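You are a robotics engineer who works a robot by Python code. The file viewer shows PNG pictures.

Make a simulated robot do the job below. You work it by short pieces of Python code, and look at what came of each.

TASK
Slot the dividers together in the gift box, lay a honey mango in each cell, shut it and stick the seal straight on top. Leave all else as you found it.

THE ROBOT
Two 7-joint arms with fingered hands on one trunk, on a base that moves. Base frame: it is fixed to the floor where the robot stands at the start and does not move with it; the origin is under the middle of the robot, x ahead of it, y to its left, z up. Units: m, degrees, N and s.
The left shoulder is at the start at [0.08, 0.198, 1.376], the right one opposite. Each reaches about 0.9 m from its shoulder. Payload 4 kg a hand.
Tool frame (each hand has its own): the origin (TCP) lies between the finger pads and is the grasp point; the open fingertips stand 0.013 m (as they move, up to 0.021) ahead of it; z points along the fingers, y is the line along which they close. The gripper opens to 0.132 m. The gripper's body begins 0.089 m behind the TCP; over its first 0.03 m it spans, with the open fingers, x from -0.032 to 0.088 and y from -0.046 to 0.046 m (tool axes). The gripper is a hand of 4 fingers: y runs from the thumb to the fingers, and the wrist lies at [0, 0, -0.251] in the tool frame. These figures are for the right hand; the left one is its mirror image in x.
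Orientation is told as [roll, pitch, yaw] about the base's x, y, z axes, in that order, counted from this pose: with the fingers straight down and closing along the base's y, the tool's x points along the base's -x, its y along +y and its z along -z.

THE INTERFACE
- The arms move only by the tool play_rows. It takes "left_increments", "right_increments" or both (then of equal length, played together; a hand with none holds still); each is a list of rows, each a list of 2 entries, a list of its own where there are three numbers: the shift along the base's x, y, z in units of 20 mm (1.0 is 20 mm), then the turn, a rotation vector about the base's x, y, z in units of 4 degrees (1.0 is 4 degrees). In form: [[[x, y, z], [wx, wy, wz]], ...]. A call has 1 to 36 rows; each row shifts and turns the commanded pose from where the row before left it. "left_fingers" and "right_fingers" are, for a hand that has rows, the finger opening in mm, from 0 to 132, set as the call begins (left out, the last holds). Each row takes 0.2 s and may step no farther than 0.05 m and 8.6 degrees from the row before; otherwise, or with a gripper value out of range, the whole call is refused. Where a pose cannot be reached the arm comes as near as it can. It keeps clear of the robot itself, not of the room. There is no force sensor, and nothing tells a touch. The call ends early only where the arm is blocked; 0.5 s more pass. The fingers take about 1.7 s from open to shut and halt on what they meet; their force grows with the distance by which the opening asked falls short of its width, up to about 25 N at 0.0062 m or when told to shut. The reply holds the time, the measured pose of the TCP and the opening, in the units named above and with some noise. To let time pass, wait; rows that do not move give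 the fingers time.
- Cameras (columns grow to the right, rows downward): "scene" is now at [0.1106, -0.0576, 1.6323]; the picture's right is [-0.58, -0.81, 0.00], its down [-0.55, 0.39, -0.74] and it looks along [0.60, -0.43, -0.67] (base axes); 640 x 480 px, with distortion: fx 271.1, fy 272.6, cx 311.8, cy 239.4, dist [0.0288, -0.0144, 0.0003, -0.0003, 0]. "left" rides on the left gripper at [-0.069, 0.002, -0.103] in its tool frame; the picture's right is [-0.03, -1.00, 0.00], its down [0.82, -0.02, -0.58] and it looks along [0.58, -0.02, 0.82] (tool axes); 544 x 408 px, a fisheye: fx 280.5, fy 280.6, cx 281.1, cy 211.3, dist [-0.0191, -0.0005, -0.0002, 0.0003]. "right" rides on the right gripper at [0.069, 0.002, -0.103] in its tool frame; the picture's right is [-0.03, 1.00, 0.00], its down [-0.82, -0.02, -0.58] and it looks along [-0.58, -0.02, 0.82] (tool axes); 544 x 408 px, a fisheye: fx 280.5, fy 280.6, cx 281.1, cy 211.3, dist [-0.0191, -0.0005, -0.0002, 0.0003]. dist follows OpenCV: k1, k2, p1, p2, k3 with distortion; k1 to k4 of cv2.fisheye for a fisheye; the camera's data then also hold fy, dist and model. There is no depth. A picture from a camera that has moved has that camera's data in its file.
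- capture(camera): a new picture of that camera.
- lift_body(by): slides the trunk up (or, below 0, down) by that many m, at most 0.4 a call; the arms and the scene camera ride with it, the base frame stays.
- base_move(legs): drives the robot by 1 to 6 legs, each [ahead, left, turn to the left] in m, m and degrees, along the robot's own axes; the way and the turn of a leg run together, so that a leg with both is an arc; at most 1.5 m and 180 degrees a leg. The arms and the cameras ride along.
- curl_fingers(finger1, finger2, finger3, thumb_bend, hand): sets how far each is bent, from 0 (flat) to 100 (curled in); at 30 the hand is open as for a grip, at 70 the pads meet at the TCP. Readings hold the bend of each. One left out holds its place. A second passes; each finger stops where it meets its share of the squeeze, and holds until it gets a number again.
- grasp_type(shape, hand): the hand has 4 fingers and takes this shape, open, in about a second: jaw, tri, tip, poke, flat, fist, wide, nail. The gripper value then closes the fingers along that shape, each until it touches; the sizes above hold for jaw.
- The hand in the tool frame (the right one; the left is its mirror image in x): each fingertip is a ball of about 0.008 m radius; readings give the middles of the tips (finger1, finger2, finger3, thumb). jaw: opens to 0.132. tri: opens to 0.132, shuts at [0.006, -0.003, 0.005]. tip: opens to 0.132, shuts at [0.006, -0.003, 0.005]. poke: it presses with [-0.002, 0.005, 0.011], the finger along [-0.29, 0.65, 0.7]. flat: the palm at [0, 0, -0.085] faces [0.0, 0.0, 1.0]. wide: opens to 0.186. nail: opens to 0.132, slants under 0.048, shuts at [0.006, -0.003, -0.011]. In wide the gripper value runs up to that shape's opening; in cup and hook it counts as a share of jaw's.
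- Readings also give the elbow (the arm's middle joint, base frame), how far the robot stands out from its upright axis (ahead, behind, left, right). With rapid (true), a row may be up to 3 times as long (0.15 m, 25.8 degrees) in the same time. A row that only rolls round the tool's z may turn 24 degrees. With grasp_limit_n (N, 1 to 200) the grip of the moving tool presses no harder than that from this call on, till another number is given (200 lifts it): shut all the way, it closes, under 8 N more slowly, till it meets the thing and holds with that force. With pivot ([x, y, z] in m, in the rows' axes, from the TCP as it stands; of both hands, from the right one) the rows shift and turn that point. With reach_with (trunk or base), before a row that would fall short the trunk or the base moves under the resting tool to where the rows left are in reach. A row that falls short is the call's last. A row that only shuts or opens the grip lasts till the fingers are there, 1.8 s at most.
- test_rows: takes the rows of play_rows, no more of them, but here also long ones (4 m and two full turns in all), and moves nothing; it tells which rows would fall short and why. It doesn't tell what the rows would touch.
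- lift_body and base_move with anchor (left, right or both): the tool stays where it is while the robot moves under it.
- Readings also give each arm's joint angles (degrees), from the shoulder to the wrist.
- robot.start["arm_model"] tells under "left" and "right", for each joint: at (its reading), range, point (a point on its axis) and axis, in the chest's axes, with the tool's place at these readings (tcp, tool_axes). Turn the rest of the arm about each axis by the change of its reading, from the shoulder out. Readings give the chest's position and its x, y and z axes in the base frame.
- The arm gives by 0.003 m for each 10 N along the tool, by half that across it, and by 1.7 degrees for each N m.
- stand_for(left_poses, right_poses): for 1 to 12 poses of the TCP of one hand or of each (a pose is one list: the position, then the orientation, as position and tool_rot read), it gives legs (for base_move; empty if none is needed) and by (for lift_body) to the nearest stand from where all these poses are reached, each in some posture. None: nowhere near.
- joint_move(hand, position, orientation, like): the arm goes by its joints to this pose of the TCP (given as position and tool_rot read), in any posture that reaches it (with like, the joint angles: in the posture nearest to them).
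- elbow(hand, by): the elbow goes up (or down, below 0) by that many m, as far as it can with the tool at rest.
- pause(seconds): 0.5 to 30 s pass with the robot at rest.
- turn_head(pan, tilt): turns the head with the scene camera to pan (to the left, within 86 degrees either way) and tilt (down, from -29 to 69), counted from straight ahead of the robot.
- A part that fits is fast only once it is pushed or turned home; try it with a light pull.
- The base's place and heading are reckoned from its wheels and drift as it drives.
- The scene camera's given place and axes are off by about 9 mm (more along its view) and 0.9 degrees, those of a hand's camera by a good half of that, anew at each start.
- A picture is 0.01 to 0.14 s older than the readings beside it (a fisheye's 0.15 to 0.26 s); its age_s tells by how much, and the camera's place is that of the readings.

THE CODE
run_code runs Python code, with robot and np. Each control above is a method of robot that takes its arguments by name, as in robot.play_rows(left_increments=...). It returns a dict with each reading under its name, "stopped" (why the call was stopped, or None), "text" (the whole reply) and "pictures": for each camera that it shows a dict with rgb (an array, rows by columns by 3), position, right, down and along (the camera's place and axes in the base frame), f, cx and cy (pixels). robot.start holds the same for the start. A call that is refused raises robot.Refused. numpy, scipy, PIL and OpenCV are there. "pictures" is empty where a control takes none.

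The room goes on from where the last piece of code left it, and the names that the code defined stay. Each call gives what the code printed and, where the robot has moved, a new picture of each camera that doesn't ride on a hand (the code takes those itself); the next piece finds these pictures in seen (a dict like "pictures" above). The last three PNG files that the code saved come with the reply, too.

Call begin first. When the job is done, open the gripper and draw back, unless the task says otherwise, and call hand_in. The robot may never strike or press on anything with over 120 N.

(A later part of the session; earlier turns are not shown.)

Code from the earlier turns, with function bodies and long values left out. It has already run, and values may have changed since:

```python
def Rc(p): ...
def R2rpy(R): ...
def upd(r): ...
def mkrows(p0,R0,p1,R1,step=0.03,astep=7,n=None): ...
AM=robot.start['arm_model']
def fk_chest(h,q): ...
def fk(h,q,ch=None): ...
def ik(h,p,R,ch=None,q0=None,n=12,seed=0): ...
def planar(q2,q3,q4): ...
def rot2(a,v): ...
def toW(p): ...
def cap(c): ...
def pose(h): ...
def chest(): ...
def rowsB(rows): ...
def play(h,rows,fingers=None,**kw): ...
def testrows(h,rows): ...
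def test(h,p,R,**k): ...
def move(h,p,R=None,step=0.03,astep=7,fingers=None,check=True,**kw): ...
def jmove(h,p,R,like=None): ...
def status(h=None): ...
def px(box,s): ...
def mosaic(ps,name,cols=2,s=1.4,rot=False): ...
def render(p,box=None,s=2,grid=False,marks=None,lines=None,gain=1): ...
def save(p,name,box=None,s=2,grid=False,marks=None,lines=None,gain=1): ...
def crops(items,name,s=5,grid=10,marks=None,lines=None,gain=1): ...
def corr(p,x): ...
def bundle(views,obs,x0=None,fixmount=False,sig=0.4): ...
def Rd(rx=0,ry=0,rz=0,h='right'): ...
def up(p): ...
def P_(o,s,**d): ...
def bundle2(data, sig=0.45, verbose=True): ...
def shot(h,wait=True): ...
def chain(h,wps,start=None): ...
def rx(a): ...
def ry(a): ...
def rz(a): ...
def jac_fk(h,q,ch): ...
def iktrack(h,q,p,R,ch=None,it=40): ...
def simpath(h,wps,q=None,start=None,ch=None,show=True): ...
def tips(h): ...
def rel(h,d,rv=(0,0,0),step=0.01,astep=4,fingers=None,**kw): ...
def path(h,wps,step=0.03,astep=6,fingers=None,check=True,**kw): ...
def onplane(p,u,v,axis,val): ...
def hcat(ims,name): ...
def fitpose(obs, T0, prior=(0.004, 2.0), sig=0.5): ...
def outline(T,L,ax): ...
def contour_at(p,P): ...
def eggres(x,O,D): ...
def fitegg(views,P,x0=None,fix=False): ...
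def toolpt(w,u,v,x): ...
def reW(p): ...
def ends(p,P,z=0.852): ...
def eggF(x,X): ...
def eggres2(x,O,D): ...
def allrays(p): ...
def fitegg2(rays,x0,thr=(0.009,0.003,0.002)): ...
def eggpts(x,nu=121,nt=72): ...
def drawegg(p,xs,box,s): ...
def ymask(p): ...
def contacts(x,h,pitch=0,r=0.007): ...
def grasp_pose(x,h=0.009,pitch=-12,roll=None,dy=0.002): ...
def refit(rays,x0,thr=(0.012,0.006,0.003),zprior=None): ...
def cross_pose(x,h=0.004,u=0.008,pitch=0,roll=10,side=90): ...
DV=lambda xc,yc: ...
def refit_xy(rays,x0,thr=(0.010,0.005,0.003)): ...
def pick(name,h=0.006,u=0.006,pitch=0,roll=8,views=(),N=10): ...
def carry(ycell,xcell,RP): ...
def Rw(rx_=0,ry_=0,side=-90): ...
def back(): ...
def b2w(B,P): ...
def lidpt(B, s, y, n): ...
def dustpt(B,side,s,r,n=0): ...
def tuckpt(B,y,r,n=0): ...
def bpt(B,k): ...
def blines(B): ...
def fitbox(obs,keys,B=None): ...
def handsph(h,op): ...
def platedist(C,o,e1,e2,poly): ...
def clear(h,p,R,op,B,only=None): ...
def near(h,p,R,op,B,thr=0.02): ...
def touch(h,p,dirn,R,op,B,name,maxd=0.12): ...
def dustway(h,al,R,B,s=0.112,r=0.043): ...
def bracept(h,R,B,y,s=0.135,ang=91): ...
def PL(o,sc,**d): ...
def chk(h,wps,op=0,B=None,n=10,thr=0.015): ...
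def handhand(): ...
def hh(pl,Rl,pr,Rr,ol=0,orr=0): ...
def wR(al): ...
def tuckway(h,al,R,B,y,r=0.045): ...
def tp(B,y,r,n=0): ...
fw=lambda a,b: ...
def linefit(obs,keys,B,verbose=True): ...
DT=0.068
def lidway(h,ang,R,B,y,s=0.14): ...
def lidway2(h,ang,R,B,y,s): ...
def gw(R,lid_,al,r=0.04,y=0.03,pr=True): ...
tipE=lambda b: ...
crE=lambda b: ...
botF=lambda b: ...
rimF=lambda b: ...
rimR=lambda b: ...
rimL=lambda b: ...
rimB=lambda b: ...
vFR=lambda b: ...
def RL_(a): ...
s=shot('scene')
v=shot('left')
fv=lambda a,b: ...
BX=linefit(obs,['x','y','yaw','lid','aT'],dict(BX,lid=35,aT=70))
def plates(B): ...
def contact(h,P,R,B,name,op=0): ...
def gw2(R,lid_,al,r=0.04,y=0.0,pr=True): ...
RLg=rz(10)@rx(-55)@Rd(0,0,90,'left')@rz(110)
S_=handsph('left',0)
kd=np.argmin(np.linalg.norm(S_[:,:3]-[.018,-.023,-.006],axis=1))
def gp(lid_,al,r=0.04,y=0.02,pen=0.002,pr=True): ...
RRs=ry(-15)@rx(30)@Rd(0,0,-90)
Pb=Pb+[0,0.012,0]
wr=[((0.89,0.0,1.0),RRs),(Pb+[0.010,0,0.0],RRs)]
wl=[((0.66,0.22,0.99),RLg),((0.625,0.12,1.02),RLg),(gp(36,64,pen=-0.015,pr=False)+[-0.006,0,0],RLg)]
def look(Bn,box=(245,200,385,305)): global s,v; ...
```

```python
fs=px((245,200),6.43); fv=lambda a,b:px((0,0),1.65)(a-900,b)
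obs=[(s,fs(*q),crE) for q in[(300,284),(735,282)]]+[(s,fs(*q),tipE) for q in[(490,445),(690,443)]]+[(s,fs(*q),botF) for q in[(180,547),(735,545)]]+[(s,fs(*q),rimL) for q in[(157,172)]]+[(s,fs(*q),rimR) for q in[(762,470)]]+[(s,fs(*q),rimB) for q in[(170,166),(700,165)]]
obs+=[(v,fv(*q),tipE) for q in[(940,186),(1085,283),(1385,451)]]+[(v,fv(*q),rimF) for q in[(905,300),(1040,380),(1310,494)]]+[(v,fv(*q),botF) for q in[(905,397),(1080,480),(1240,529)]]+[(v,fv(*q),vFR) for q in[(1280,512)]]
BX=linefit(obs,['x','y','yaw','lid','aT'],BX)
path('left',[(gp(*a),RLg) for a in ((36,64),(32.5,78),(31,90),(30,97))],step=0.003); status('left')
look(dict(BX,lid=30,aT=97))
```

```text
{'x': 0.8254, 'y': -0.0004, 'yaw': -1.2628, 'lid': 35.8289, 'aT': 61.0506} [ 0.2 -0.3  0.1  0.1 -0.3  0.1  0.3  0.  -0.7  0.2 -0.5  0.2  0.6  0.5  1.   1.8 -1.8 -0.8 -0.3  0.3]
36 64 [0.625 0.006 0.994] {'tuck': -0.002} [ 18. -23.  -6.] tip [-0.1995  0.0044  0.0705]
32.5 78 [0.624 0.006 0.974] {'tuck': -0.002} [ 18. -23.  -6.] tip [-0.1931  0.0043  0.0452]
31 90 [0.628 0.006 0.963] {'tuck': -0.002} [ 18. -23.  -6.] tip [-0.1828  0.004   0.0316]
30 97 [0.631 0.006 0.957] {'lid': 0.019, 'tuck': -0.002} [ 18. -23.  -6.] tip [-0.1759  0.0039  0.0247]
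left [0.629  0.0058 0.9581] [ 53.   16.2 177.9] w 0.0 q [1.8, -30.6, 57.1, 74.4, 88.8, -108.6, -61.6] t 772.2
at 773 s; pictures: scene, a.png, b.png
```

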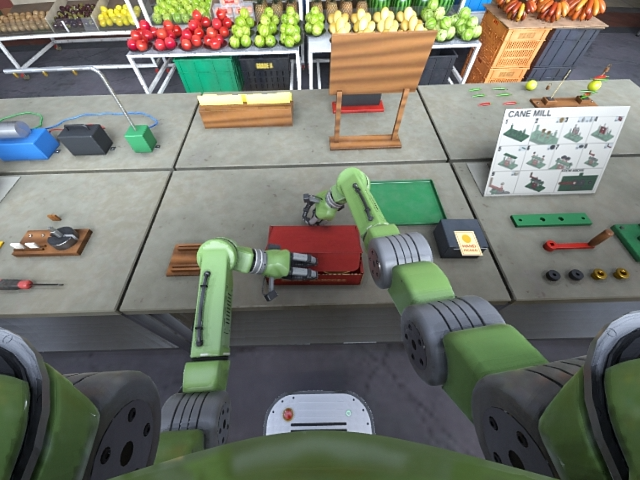

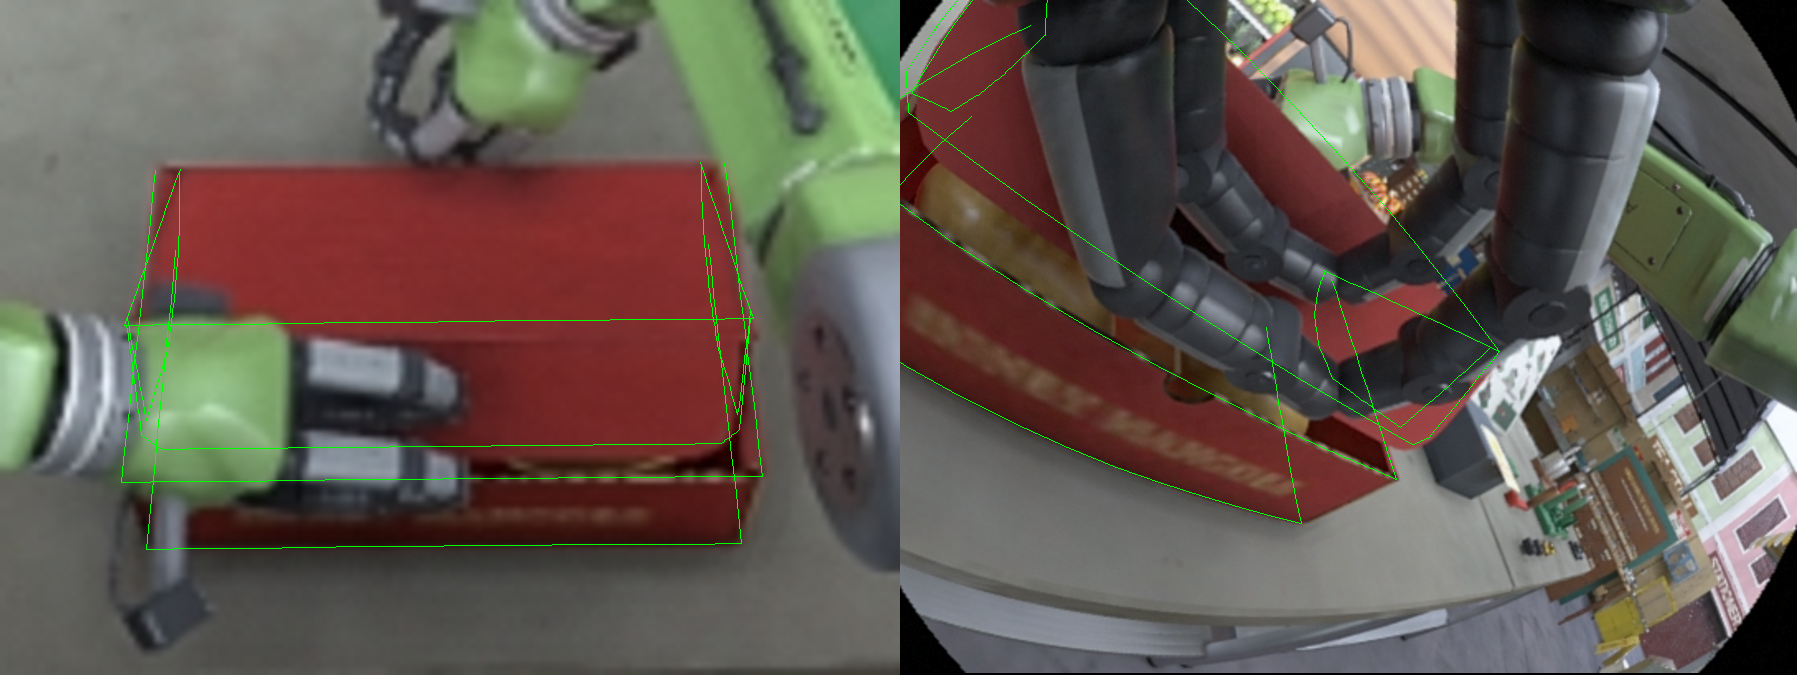

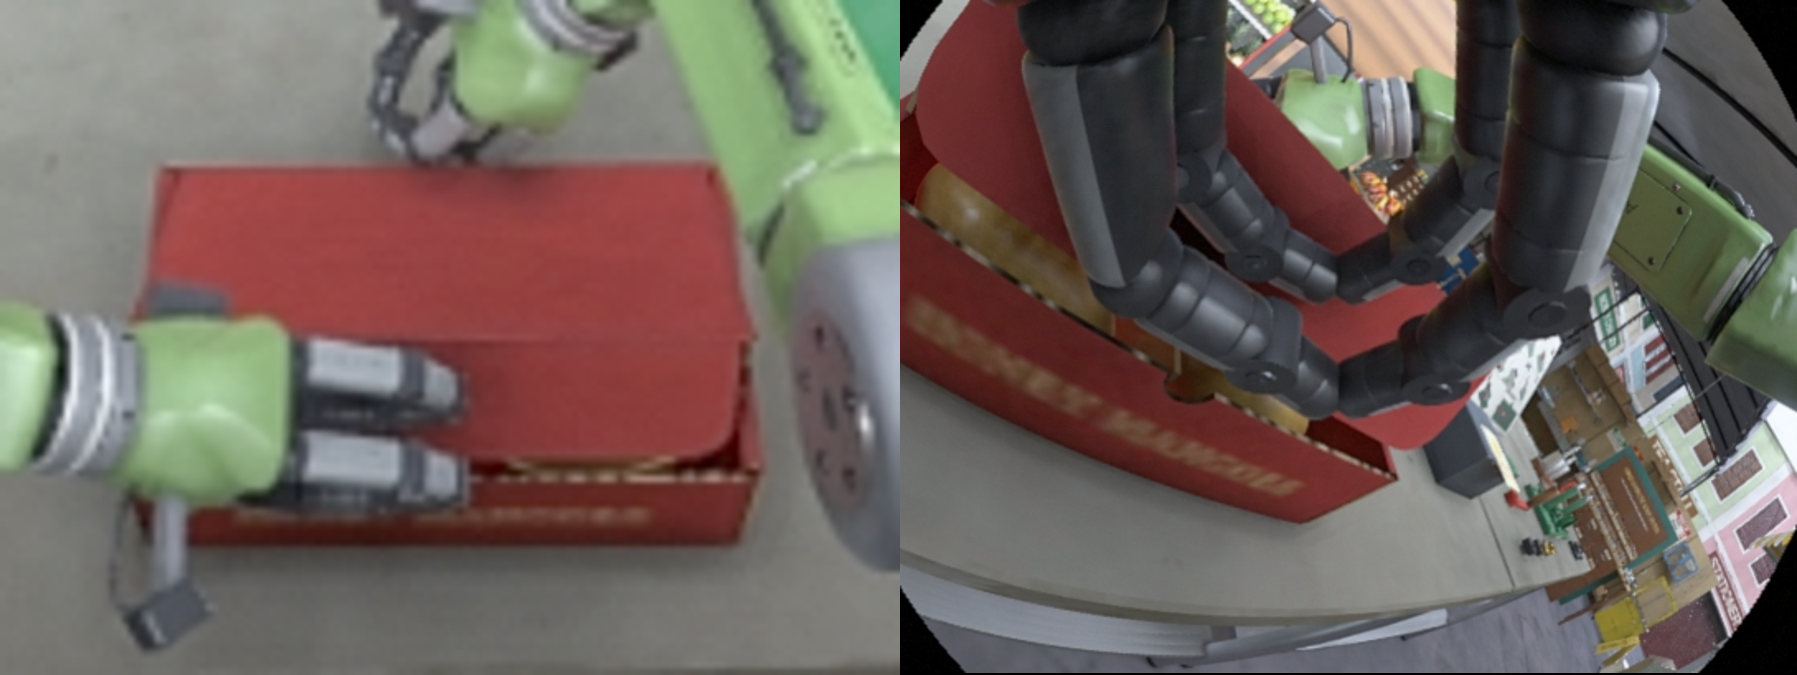

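```python
obs=[(s,fs(*q),crE) for q in[(470,341),(735,338)]]+[(s,fs(*q),tipE) for q in[(490,460),(680,456)]]+[(s,fs(*q),botF) for q in[(190,547),(735,543)]]+[(s,fs(*q),rimL) for q in[(157,172)]]+[(s,fs(*q),rimR) for q in[(762,470)]]+[(s,fs(*q),rimB) for q in[(170,165),(700,164)]]
obs+=[(v,fv(*q),tipE) for q in[(945,168),(1075,257),(1375,438)]]+[(v,fv(*q),crE) for q in[(1230,58),(1300,133),(1380,218)]]+[(v,fv(*q),rimF) for q in[(905,204),(1100,335),(1392,478)]]+[(v,fv(*q),botF) for q in[(905,366),(1100,460),(1300,522)]]+[(v,fv(*q),vFR) for q in[(1350,501)]]
Bn=linefit(obs,['x','y','yaw','lid','aT'],dict(BX,lid=27,aT=93))
def cinfo(B):
    P,R=pose('left');C=P+R@S_[kd,:3];o,e1,e2=plates(B)['tuck'][:3];n=tuckpt(B,0,0,1)-o
    print('r %.4f pen %.4f y %.3f'%((C-o)@e2,0.0105-(C-o)@n,(C-o)@e1),'tip',(rz(-B['yaw'])@(tuckpt(B,0,DT)-b2w(B,(0,0,.894))[0])).round(4))
cinfo(Bn)
a=render(s,box=(245,200,385,305),s=6.43,lines=blines(Bn)); b=render(v,s=1.65,gain=1.3,lines=blines(Bn))
hcat([a,b],'a.png')
```

```text
{'x': 0.8254, 'y': -0.0009, 'yaw': -1.4969, 'lid': 28.1083, 'aT': 95.5794} [-1.5 -1.3 -0.4  0.1 -0.  -0.2  0.2  0.1 -0.6 -0.  -0.3  0.7 -0.2  0.8 -0.7  0.2 -1.1  0.8  0.2  0.7 -0.1 -0.9  0.2]
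r 0.0340 pen -0.0001 y 0.020 tip [-0.1782  0.      0.0195]
at 773 s; pictures: a.png
```

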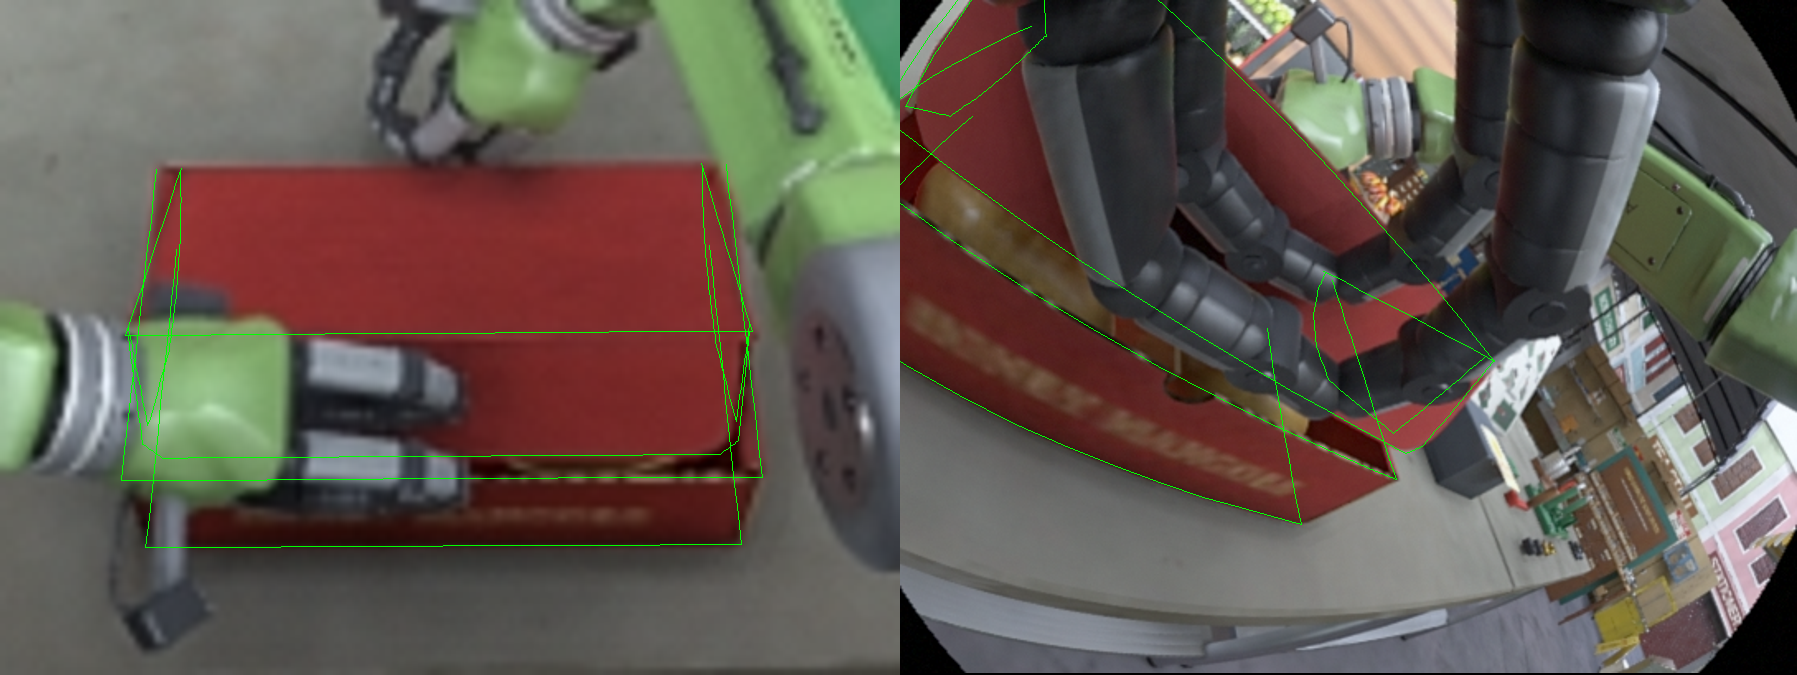

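```python
BX=Bn
path('left',[(gp(*a,r=0.034,pen=0.0007),RLg) for a in ((27.5,100),(26.5,103.5),(24,103.5))],step=0.002); status('left')
look(dict(BX,lid=24,aT=103.5))
```

```text
27.5 100 [0.631 0.006 0.954] {'lid': 0.015, 'tuck': -0.001} [ 18. -23.  -6.] tip [-0.1734  0.0045  0.0158]
26.5 103.5 [0.632 0.006 0.95 ] {'lid': 0.013, 'tuck': -0.001} [ 18. -23.  -6.] tip [-0.1696  0.0044  0.0117]
24 103.5 [0.631 0.006 0.943] {'lid': 0.012, 'tuck': -0.001} [ 18. -23.  -6.] tip [-0.1699  0.0044  0.0043]
left [0.631  0.0061 0.9415] [ 53.4  16.2 178.2] w 0.0 q [2.0, -29.3, 54.8, 72.9, 88.2, -106.6, -64.4] t 775.7
at 777 s; pictures: scene, a.png, b.png
```

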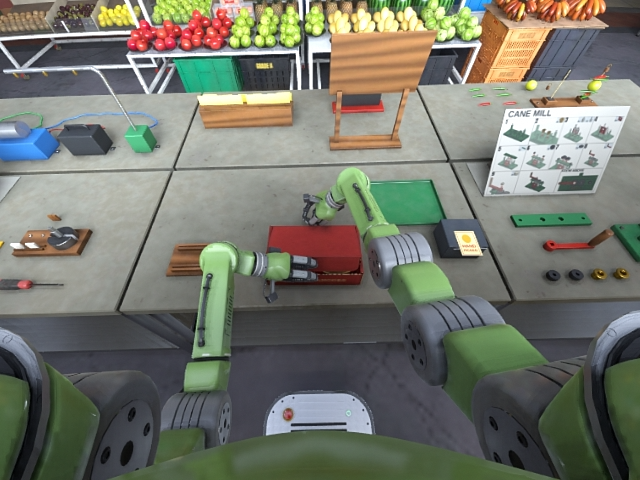

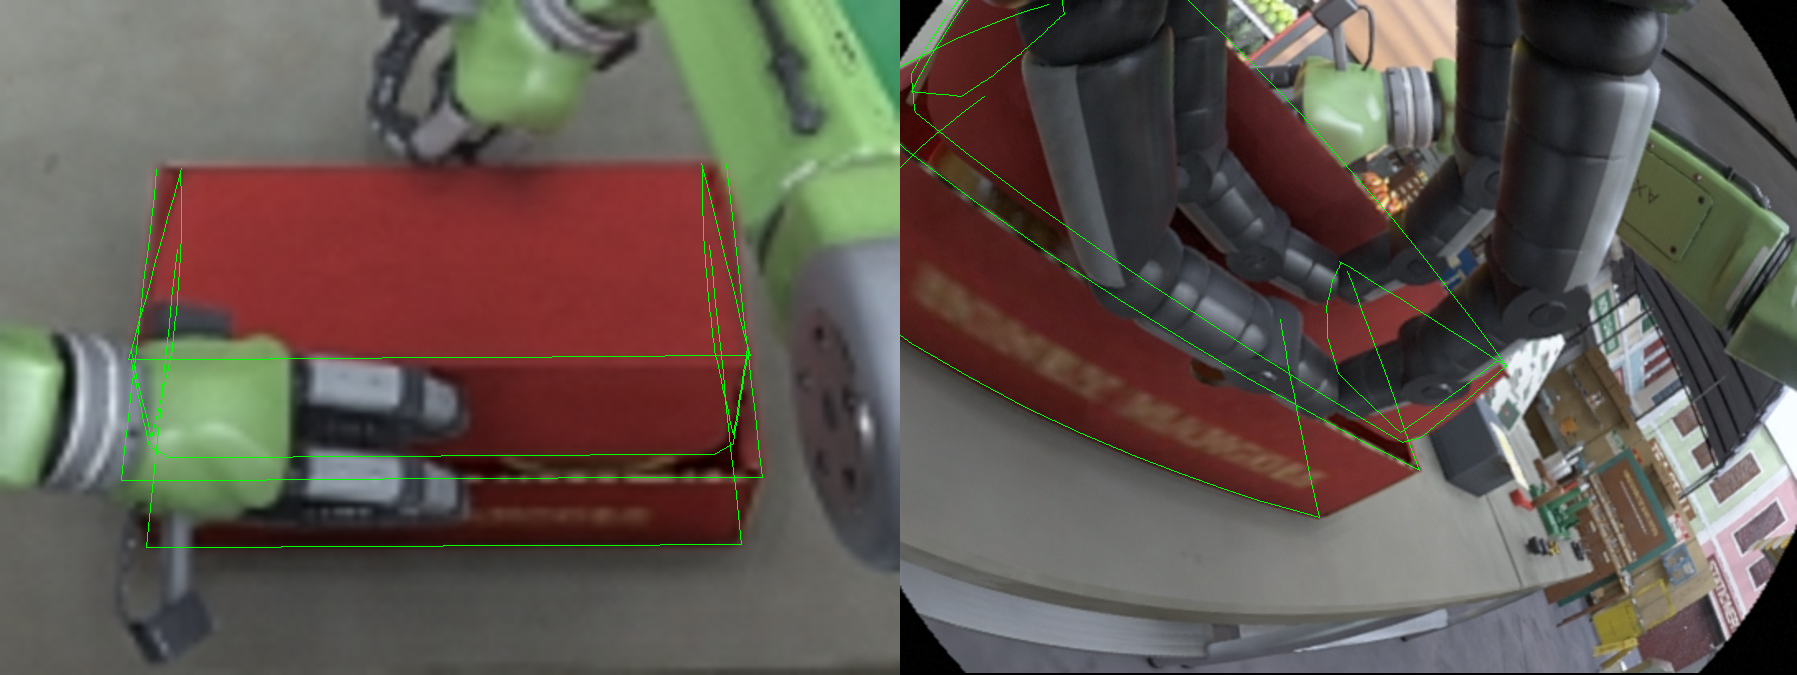

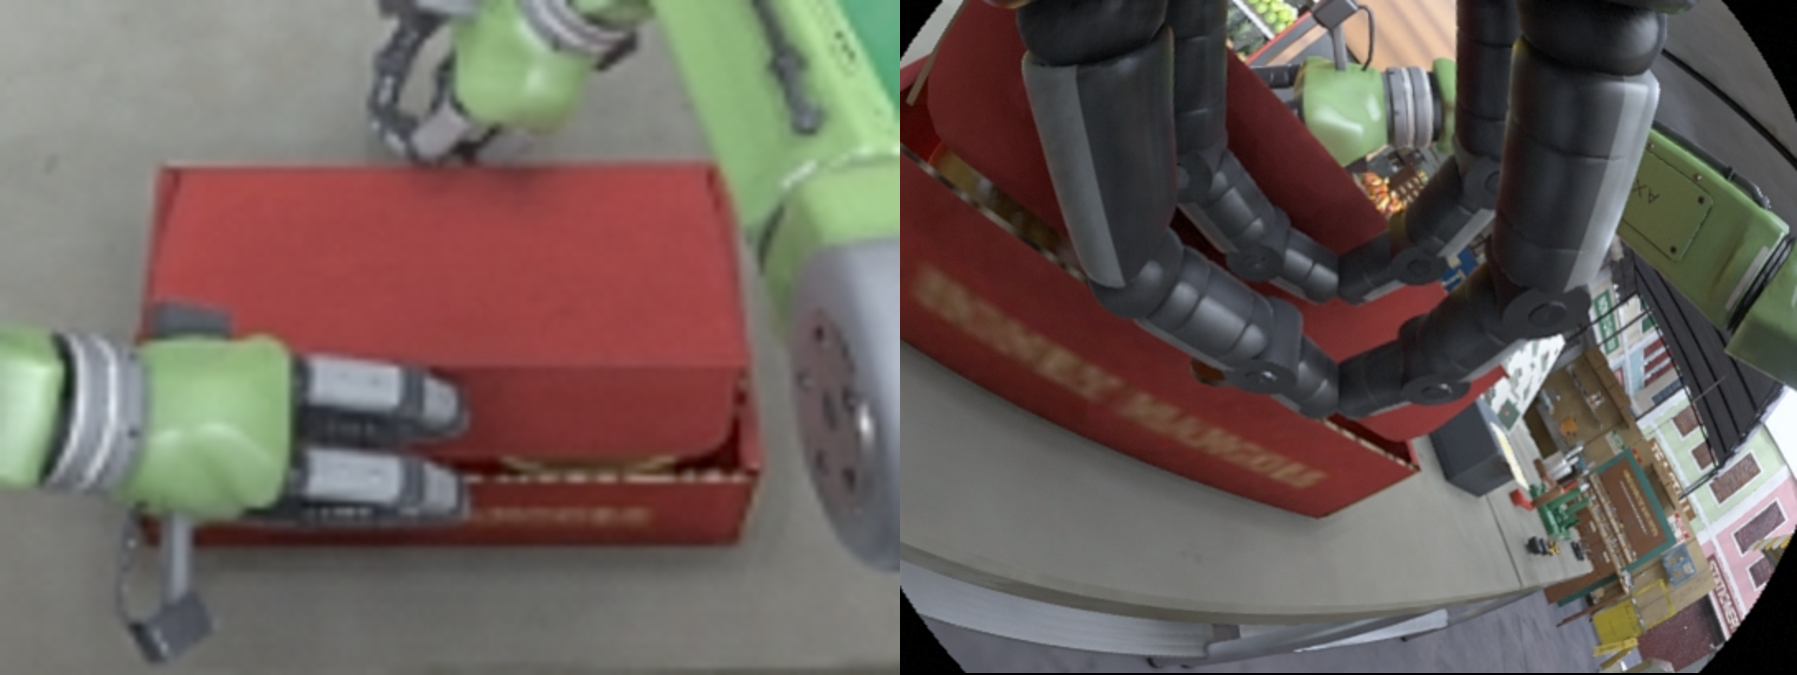

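```python
path('left',[(gp(*a,r=0.034,pen=0.0003),RLg) for a in ((21.5,102.5),(19,101),(16.3,99.5))],step=0.002); status('left')
look(dict(BX,lid=16,aT=99.5))
```

```text
21.5 102.5 [0.628 0.006 0.935] {'lid': 0.011, 'tuck': -0.0} [ 18. -23.  -6.] tip [-0.1711  0.0045 -0.0029]
19 101 [0.626 0.006 0.928] {'lid': 0.011, 'tuck': -0.0, 'wF': 0.016} [ 18. -23.  -6.] tip [-0.1725  0.0045 -0.0102]
16.3 99.5 [0.624 0.006 0.92 ] {'lid': 0.01, 'tuck': -0.0, 'wF': 0.008} [ 18. -23.  -6.] tip [-0.1736  0.0045 -0.0181]
left [0.6237 0.0056 0.9212] [ 53.4  16.1 178.3] w 0.0 q [2.0, -29.5, 52.3, 72.5, 87.0, -104.0, -68.0] t 779.7
at 781 s; pictures: scene, a.png, b.png
```

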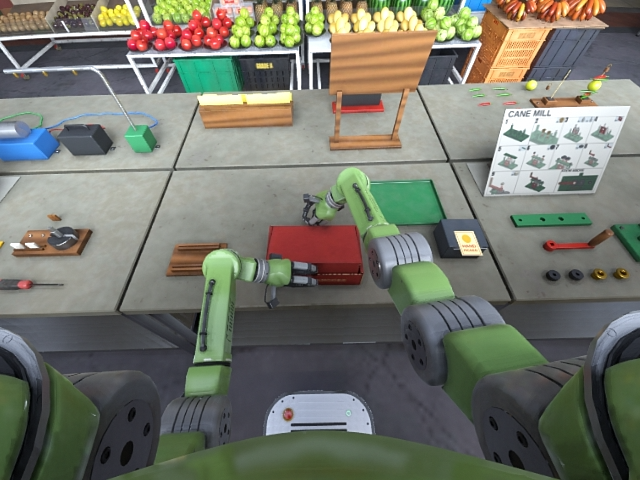

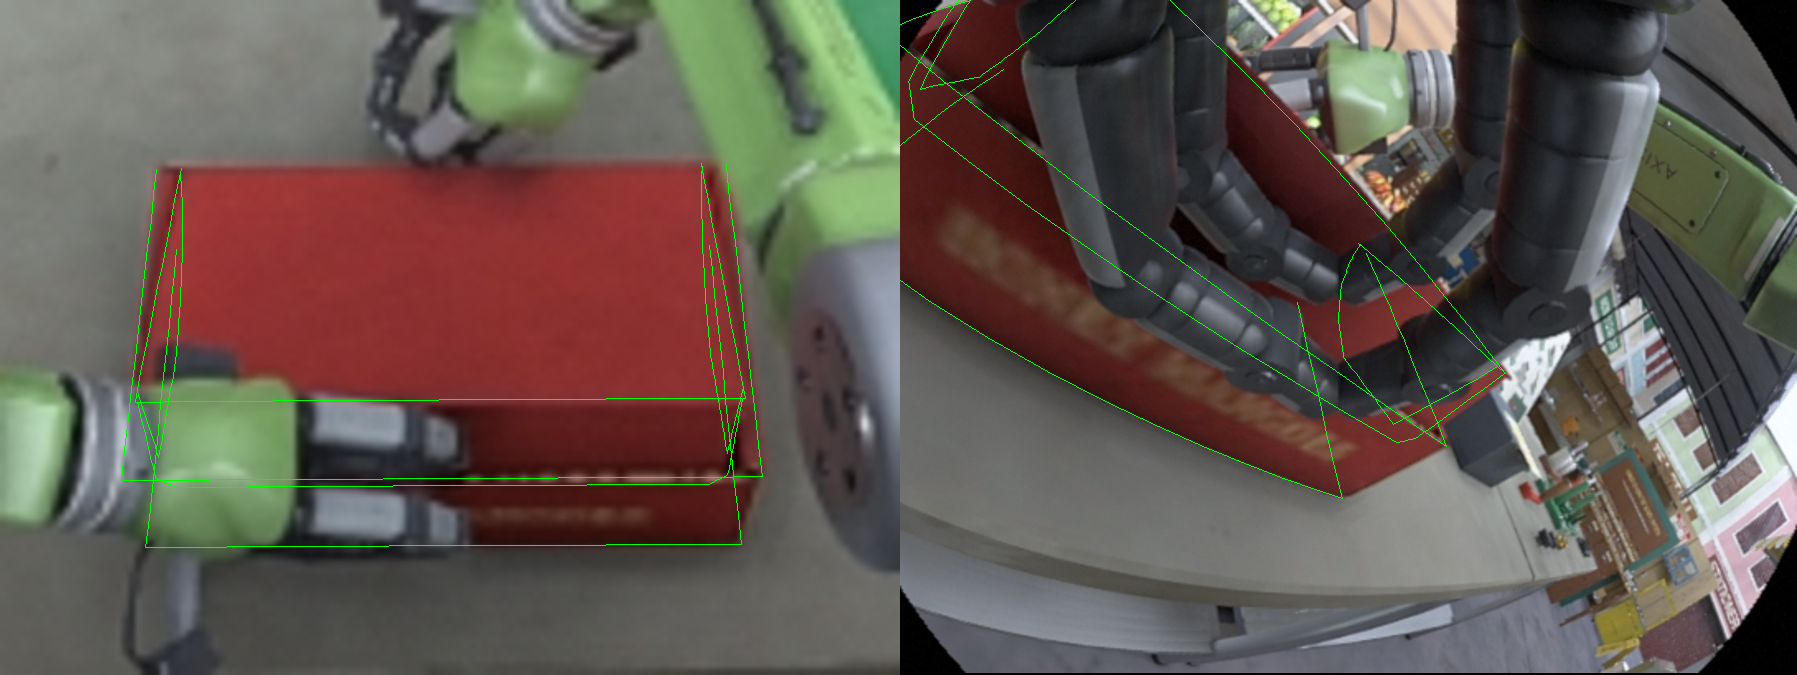

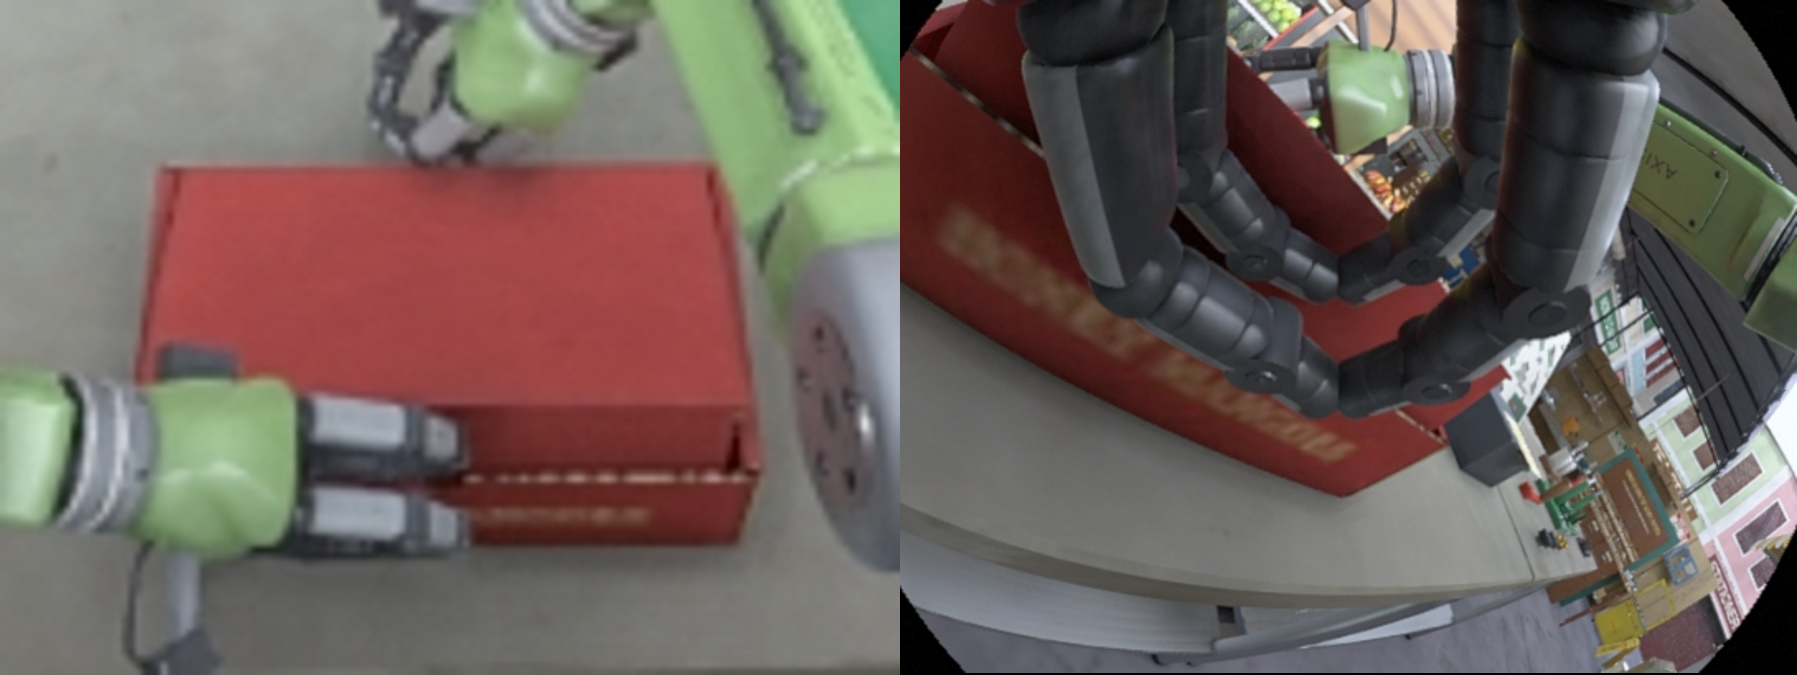

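```python
BX.update(lid=16,aT=99.5)
RRp=rx(25)@Rd(0,0,-90)
def RP(a,s_=0.135,y=-0.02): return lidway2('right',a,RRp,BX,y,s_)
for a in (19,16,10,5,0): 
    P=RP(a); print(a,P[0].round(4),P[1:],round(hh(*pose('left'),P[0],RRp),3))
pr,_=pose('right')
wr=[(pr+[0.012,0,0.003],RRs),((0.885,0.0,0.97),RRs),((0.73,-0.025,0.99),RRp),(RP(18)[0],RRp)]
print(chk('right',wr)); print(testrows('right',chain('right',wr)))
path('right',wr[:3],step=0.015,astep=4); path('right',wr[3:],step=0.006); status('right')
look(BX)
```

```text
19 [ 0.7048 -0.0178  0.9607] (array([-18.,  -7.,   5.]), 0.137, {'lid': -0.0, 'tuck': 0.011}) 0.034
16 [ 0.7013 -0.0177  0.9534] (array([-18.,  -7.,   5.]), 0.138, {'lid': -0.001, 'tuck': 0.011}) 0.028
10 [ 0.6958 -0.0176  0.9401] (array([-18.,  -7.,   5.]), 0.139, {'lid': -0.001, 'tuck': 0.012}) 0.019
5 [ 0.6924 -0.0175  0.9287] (array([-18.,  -7.,   5.]), 0.141, {'lid': -0.0, 'tuck': 0.013}) 0.012
0 [ 0.69   -0.0174  0.916 ] (array([-18.,   7.,   5.]), 0.128, {'lid': -0.001, 'tuck': 0.014, 'wF': 0.019}) 0.006
[{'lid': -0.004, 'wB': -0.003}, {'lid': 0.007, 'wB': 0.008}, {}, {'lid': 0.005}]
every row is in reach
right [ 0.705  -0.0212  0.9593] [  0.1  25.  -89.7] w 0.0 q [-9.2, -7.5, 70.6, 40.0, 66.7, -121.5, 54.9] t 787.5
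at 788 s; pictures: scene, a.png, b.png
```

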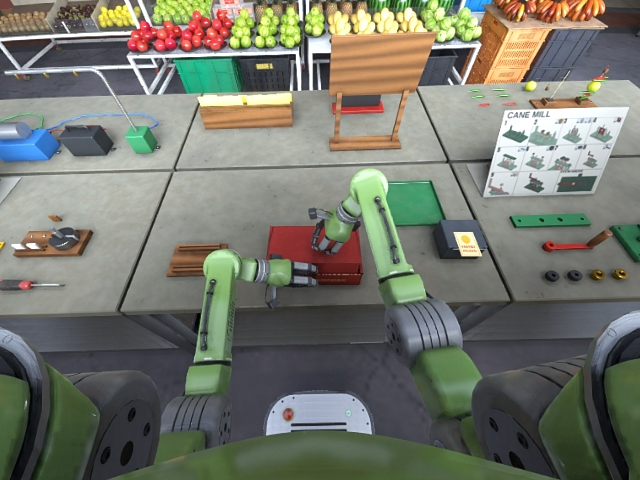

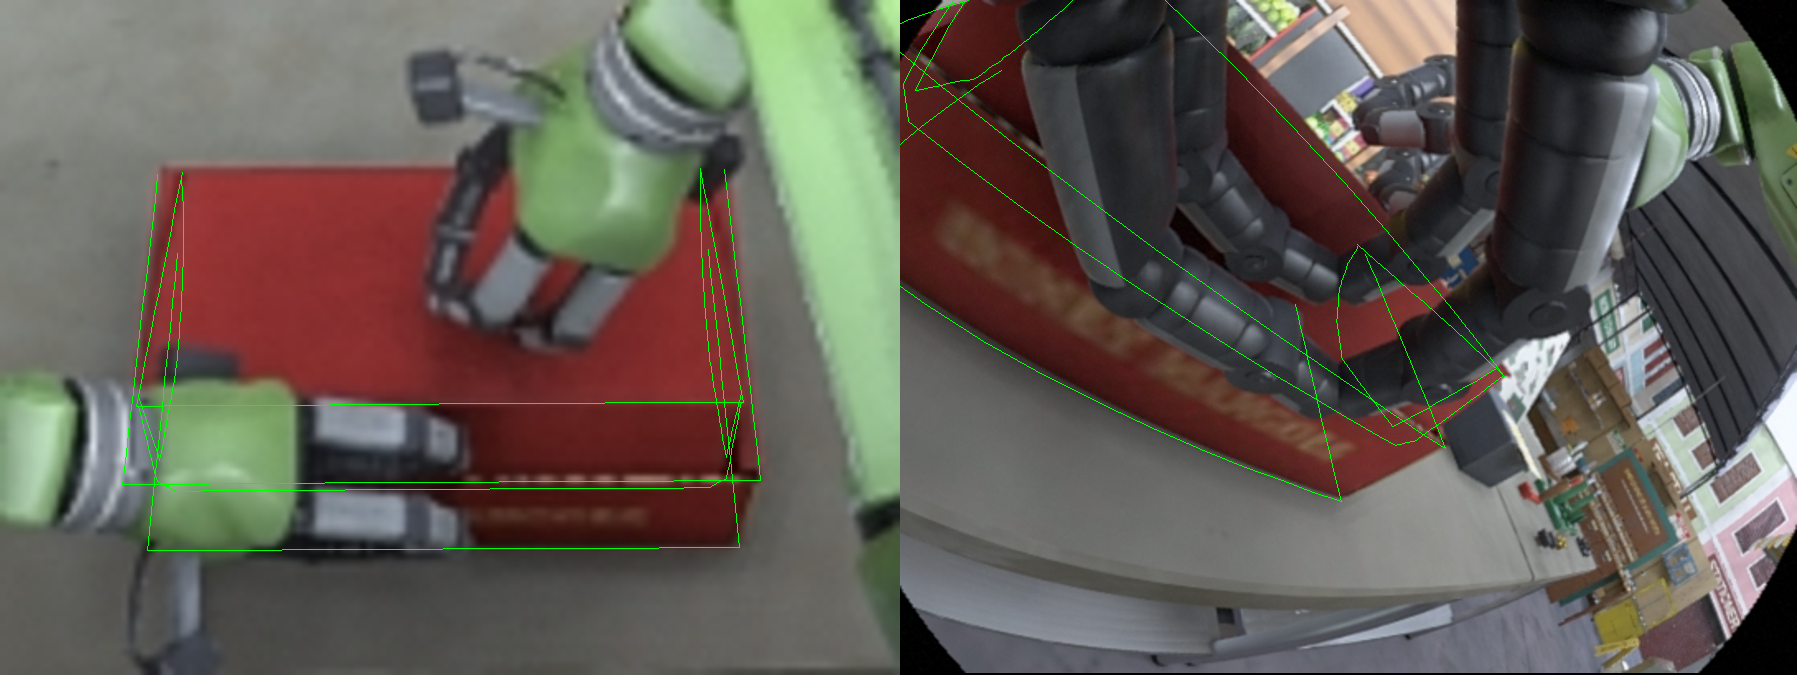

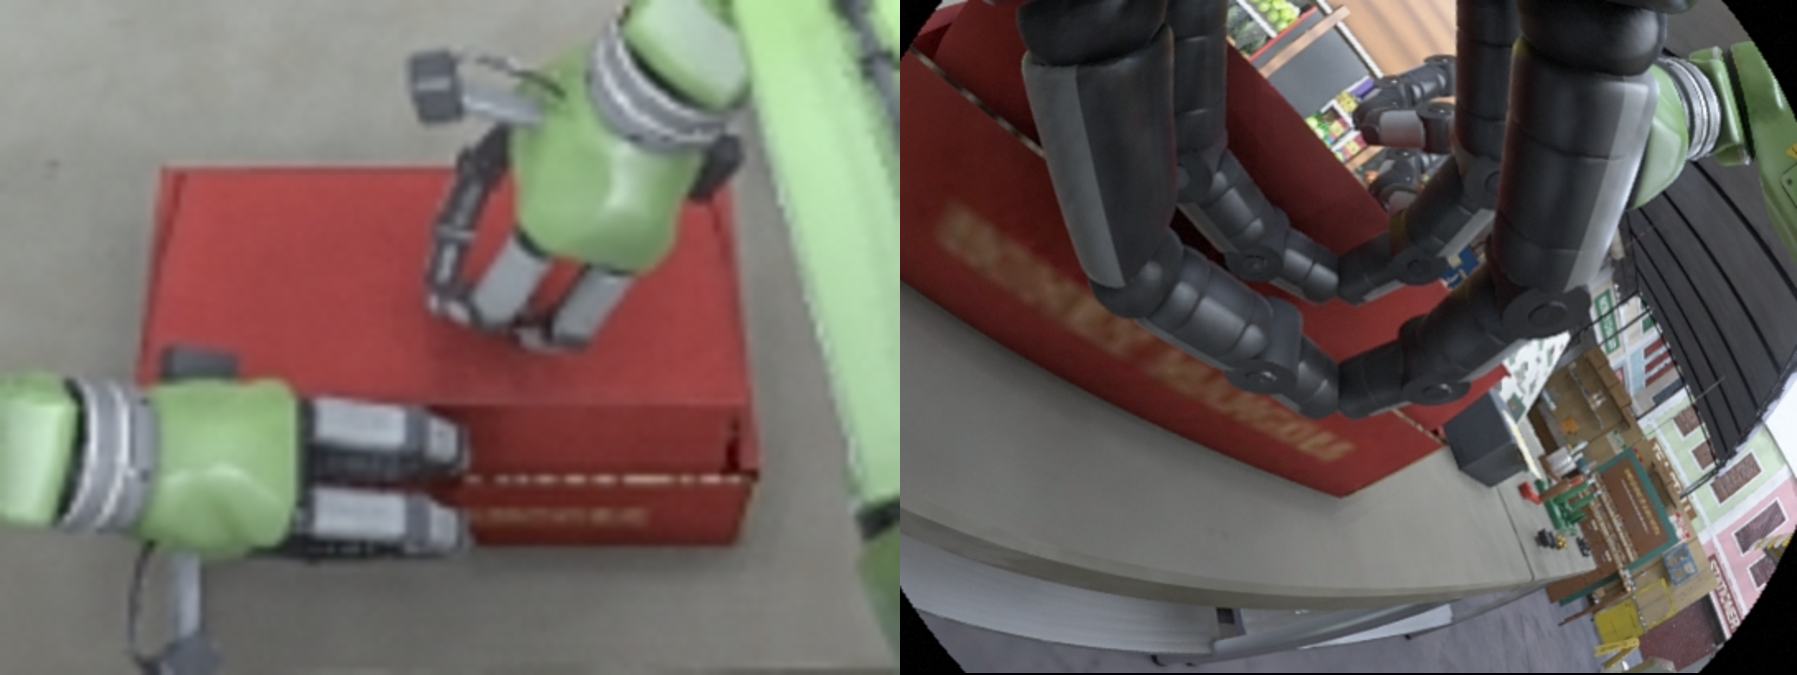

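```python
rel('left',(-0.018,0.03,0.0),step=0.006); status('left')
path('right',[(RP(a)[0],RRp) for a in (16,12,8,5)],step=0.003); status('right')
look(dict(BX,lid=5,aT=92))
```

```text
left [0.608  0.0366 0.921 ] [ 53.5  16.1 178.3] w 0.0 q [7.6, -32.9, 53.8, 73.2, 90.4, -109.4, -69.9] t 790.0
right [ 0.6917 -0.0165  0.9305] [  0.1  24.9 -90.2] w 0.0 q [-10.0, -11.2, 68.7, 42.8, 63.9, -117.1, 52.4] t 793.0
at 794 s; pictures: scene, a.png, b.png
```

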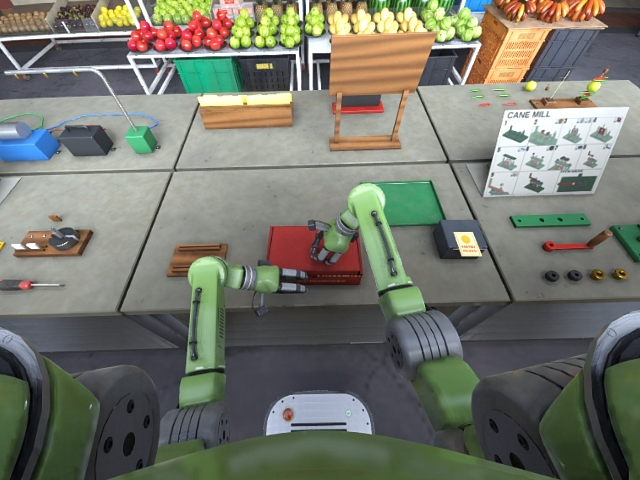

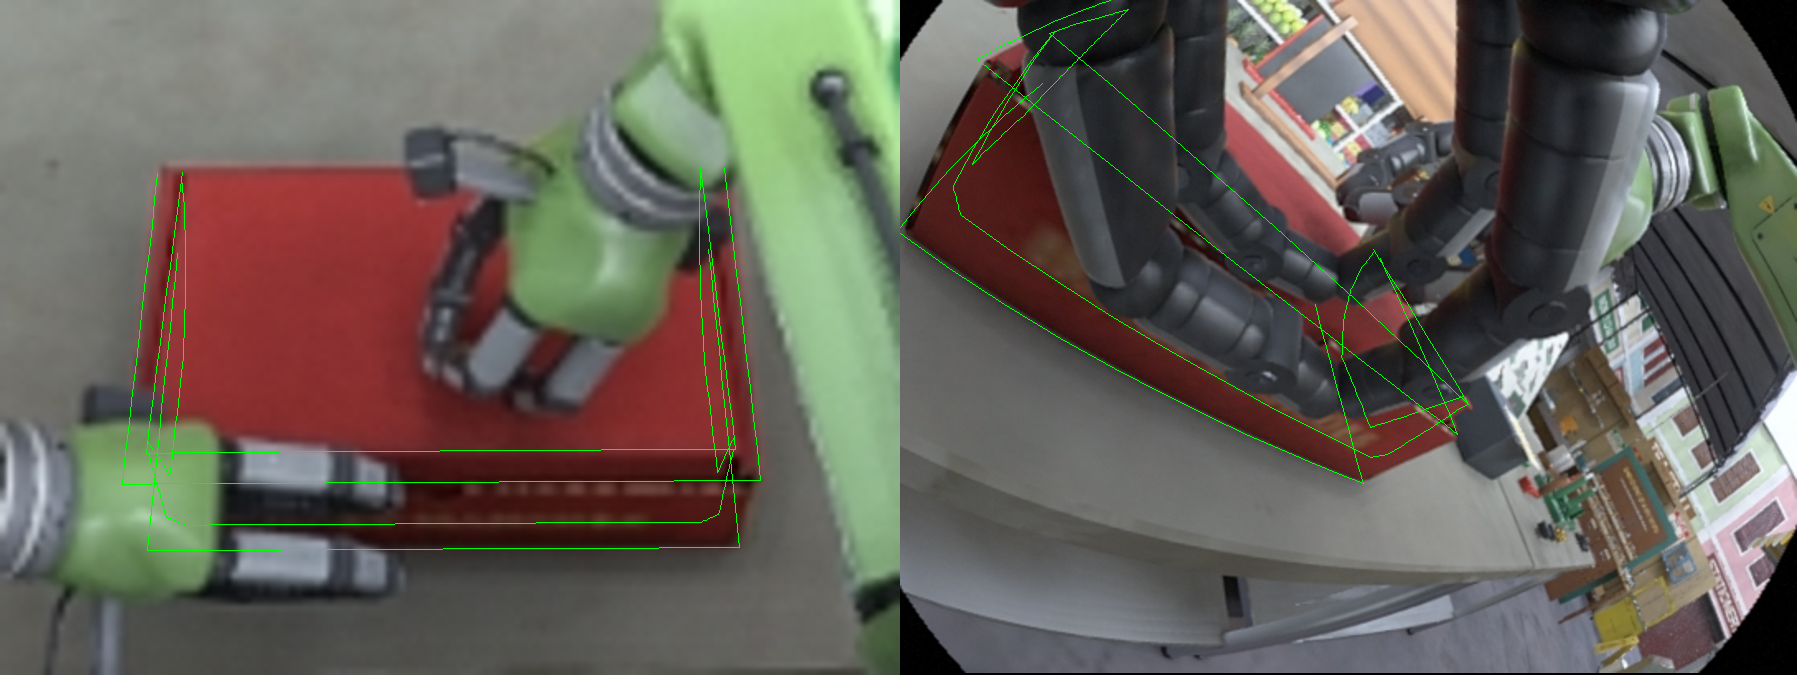

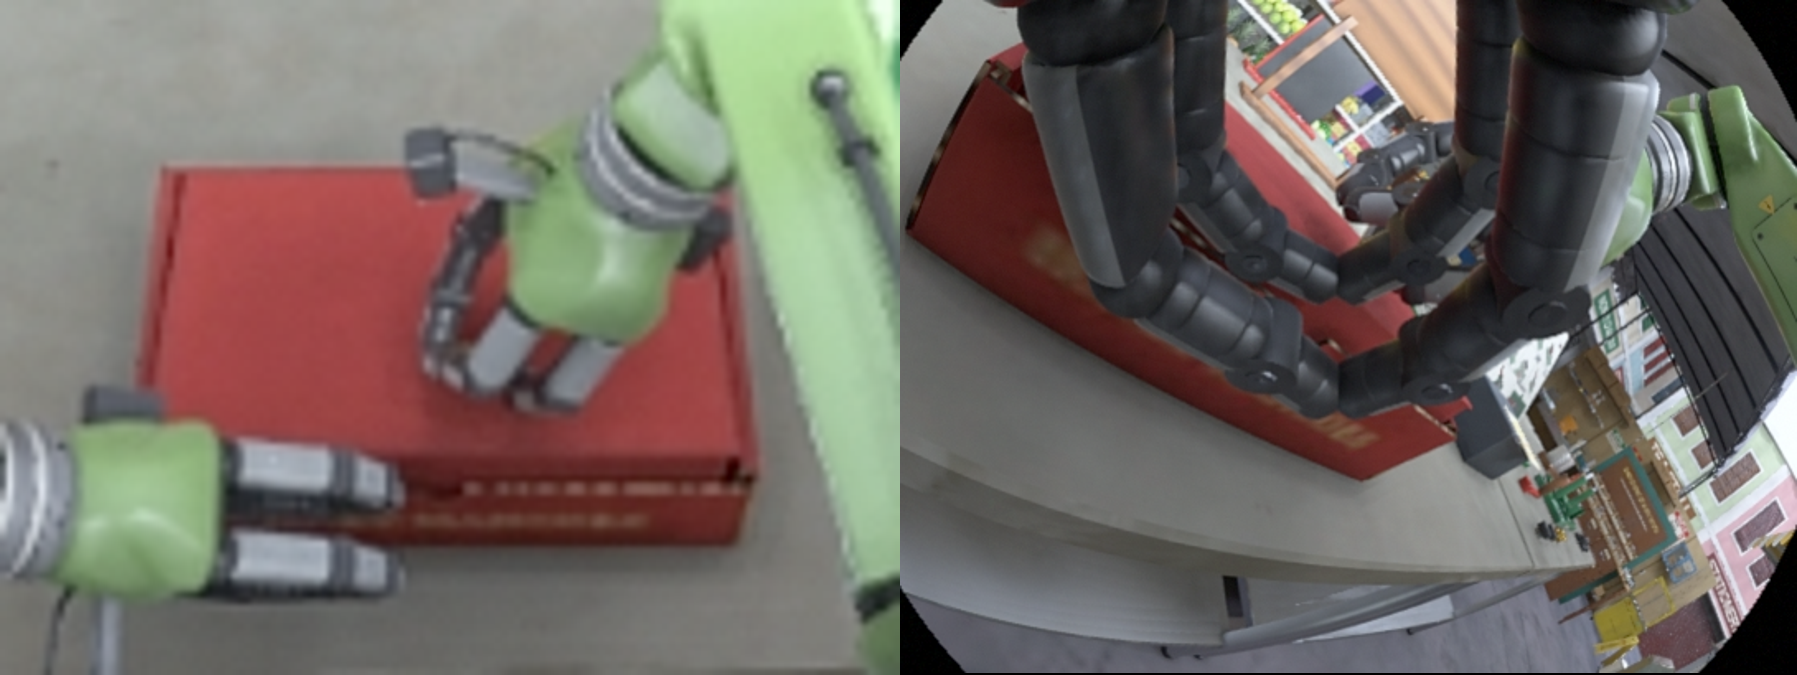

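```python
w=shot('right')
a=render(v,box=(0,0,200,200),s=4,gain=1.8); b=render(v,box=(220,170,400,320),s=5,gain=1.8)
hcat([a,b],'a.png')
save(w,'b.png',s=2,gain=1.4)
save(s,'c.png',box=(290,255,380,295),s=14,gain=1.6)
```

```text
at 795 s; pictures: scene, a.png, b.png, c.png
```

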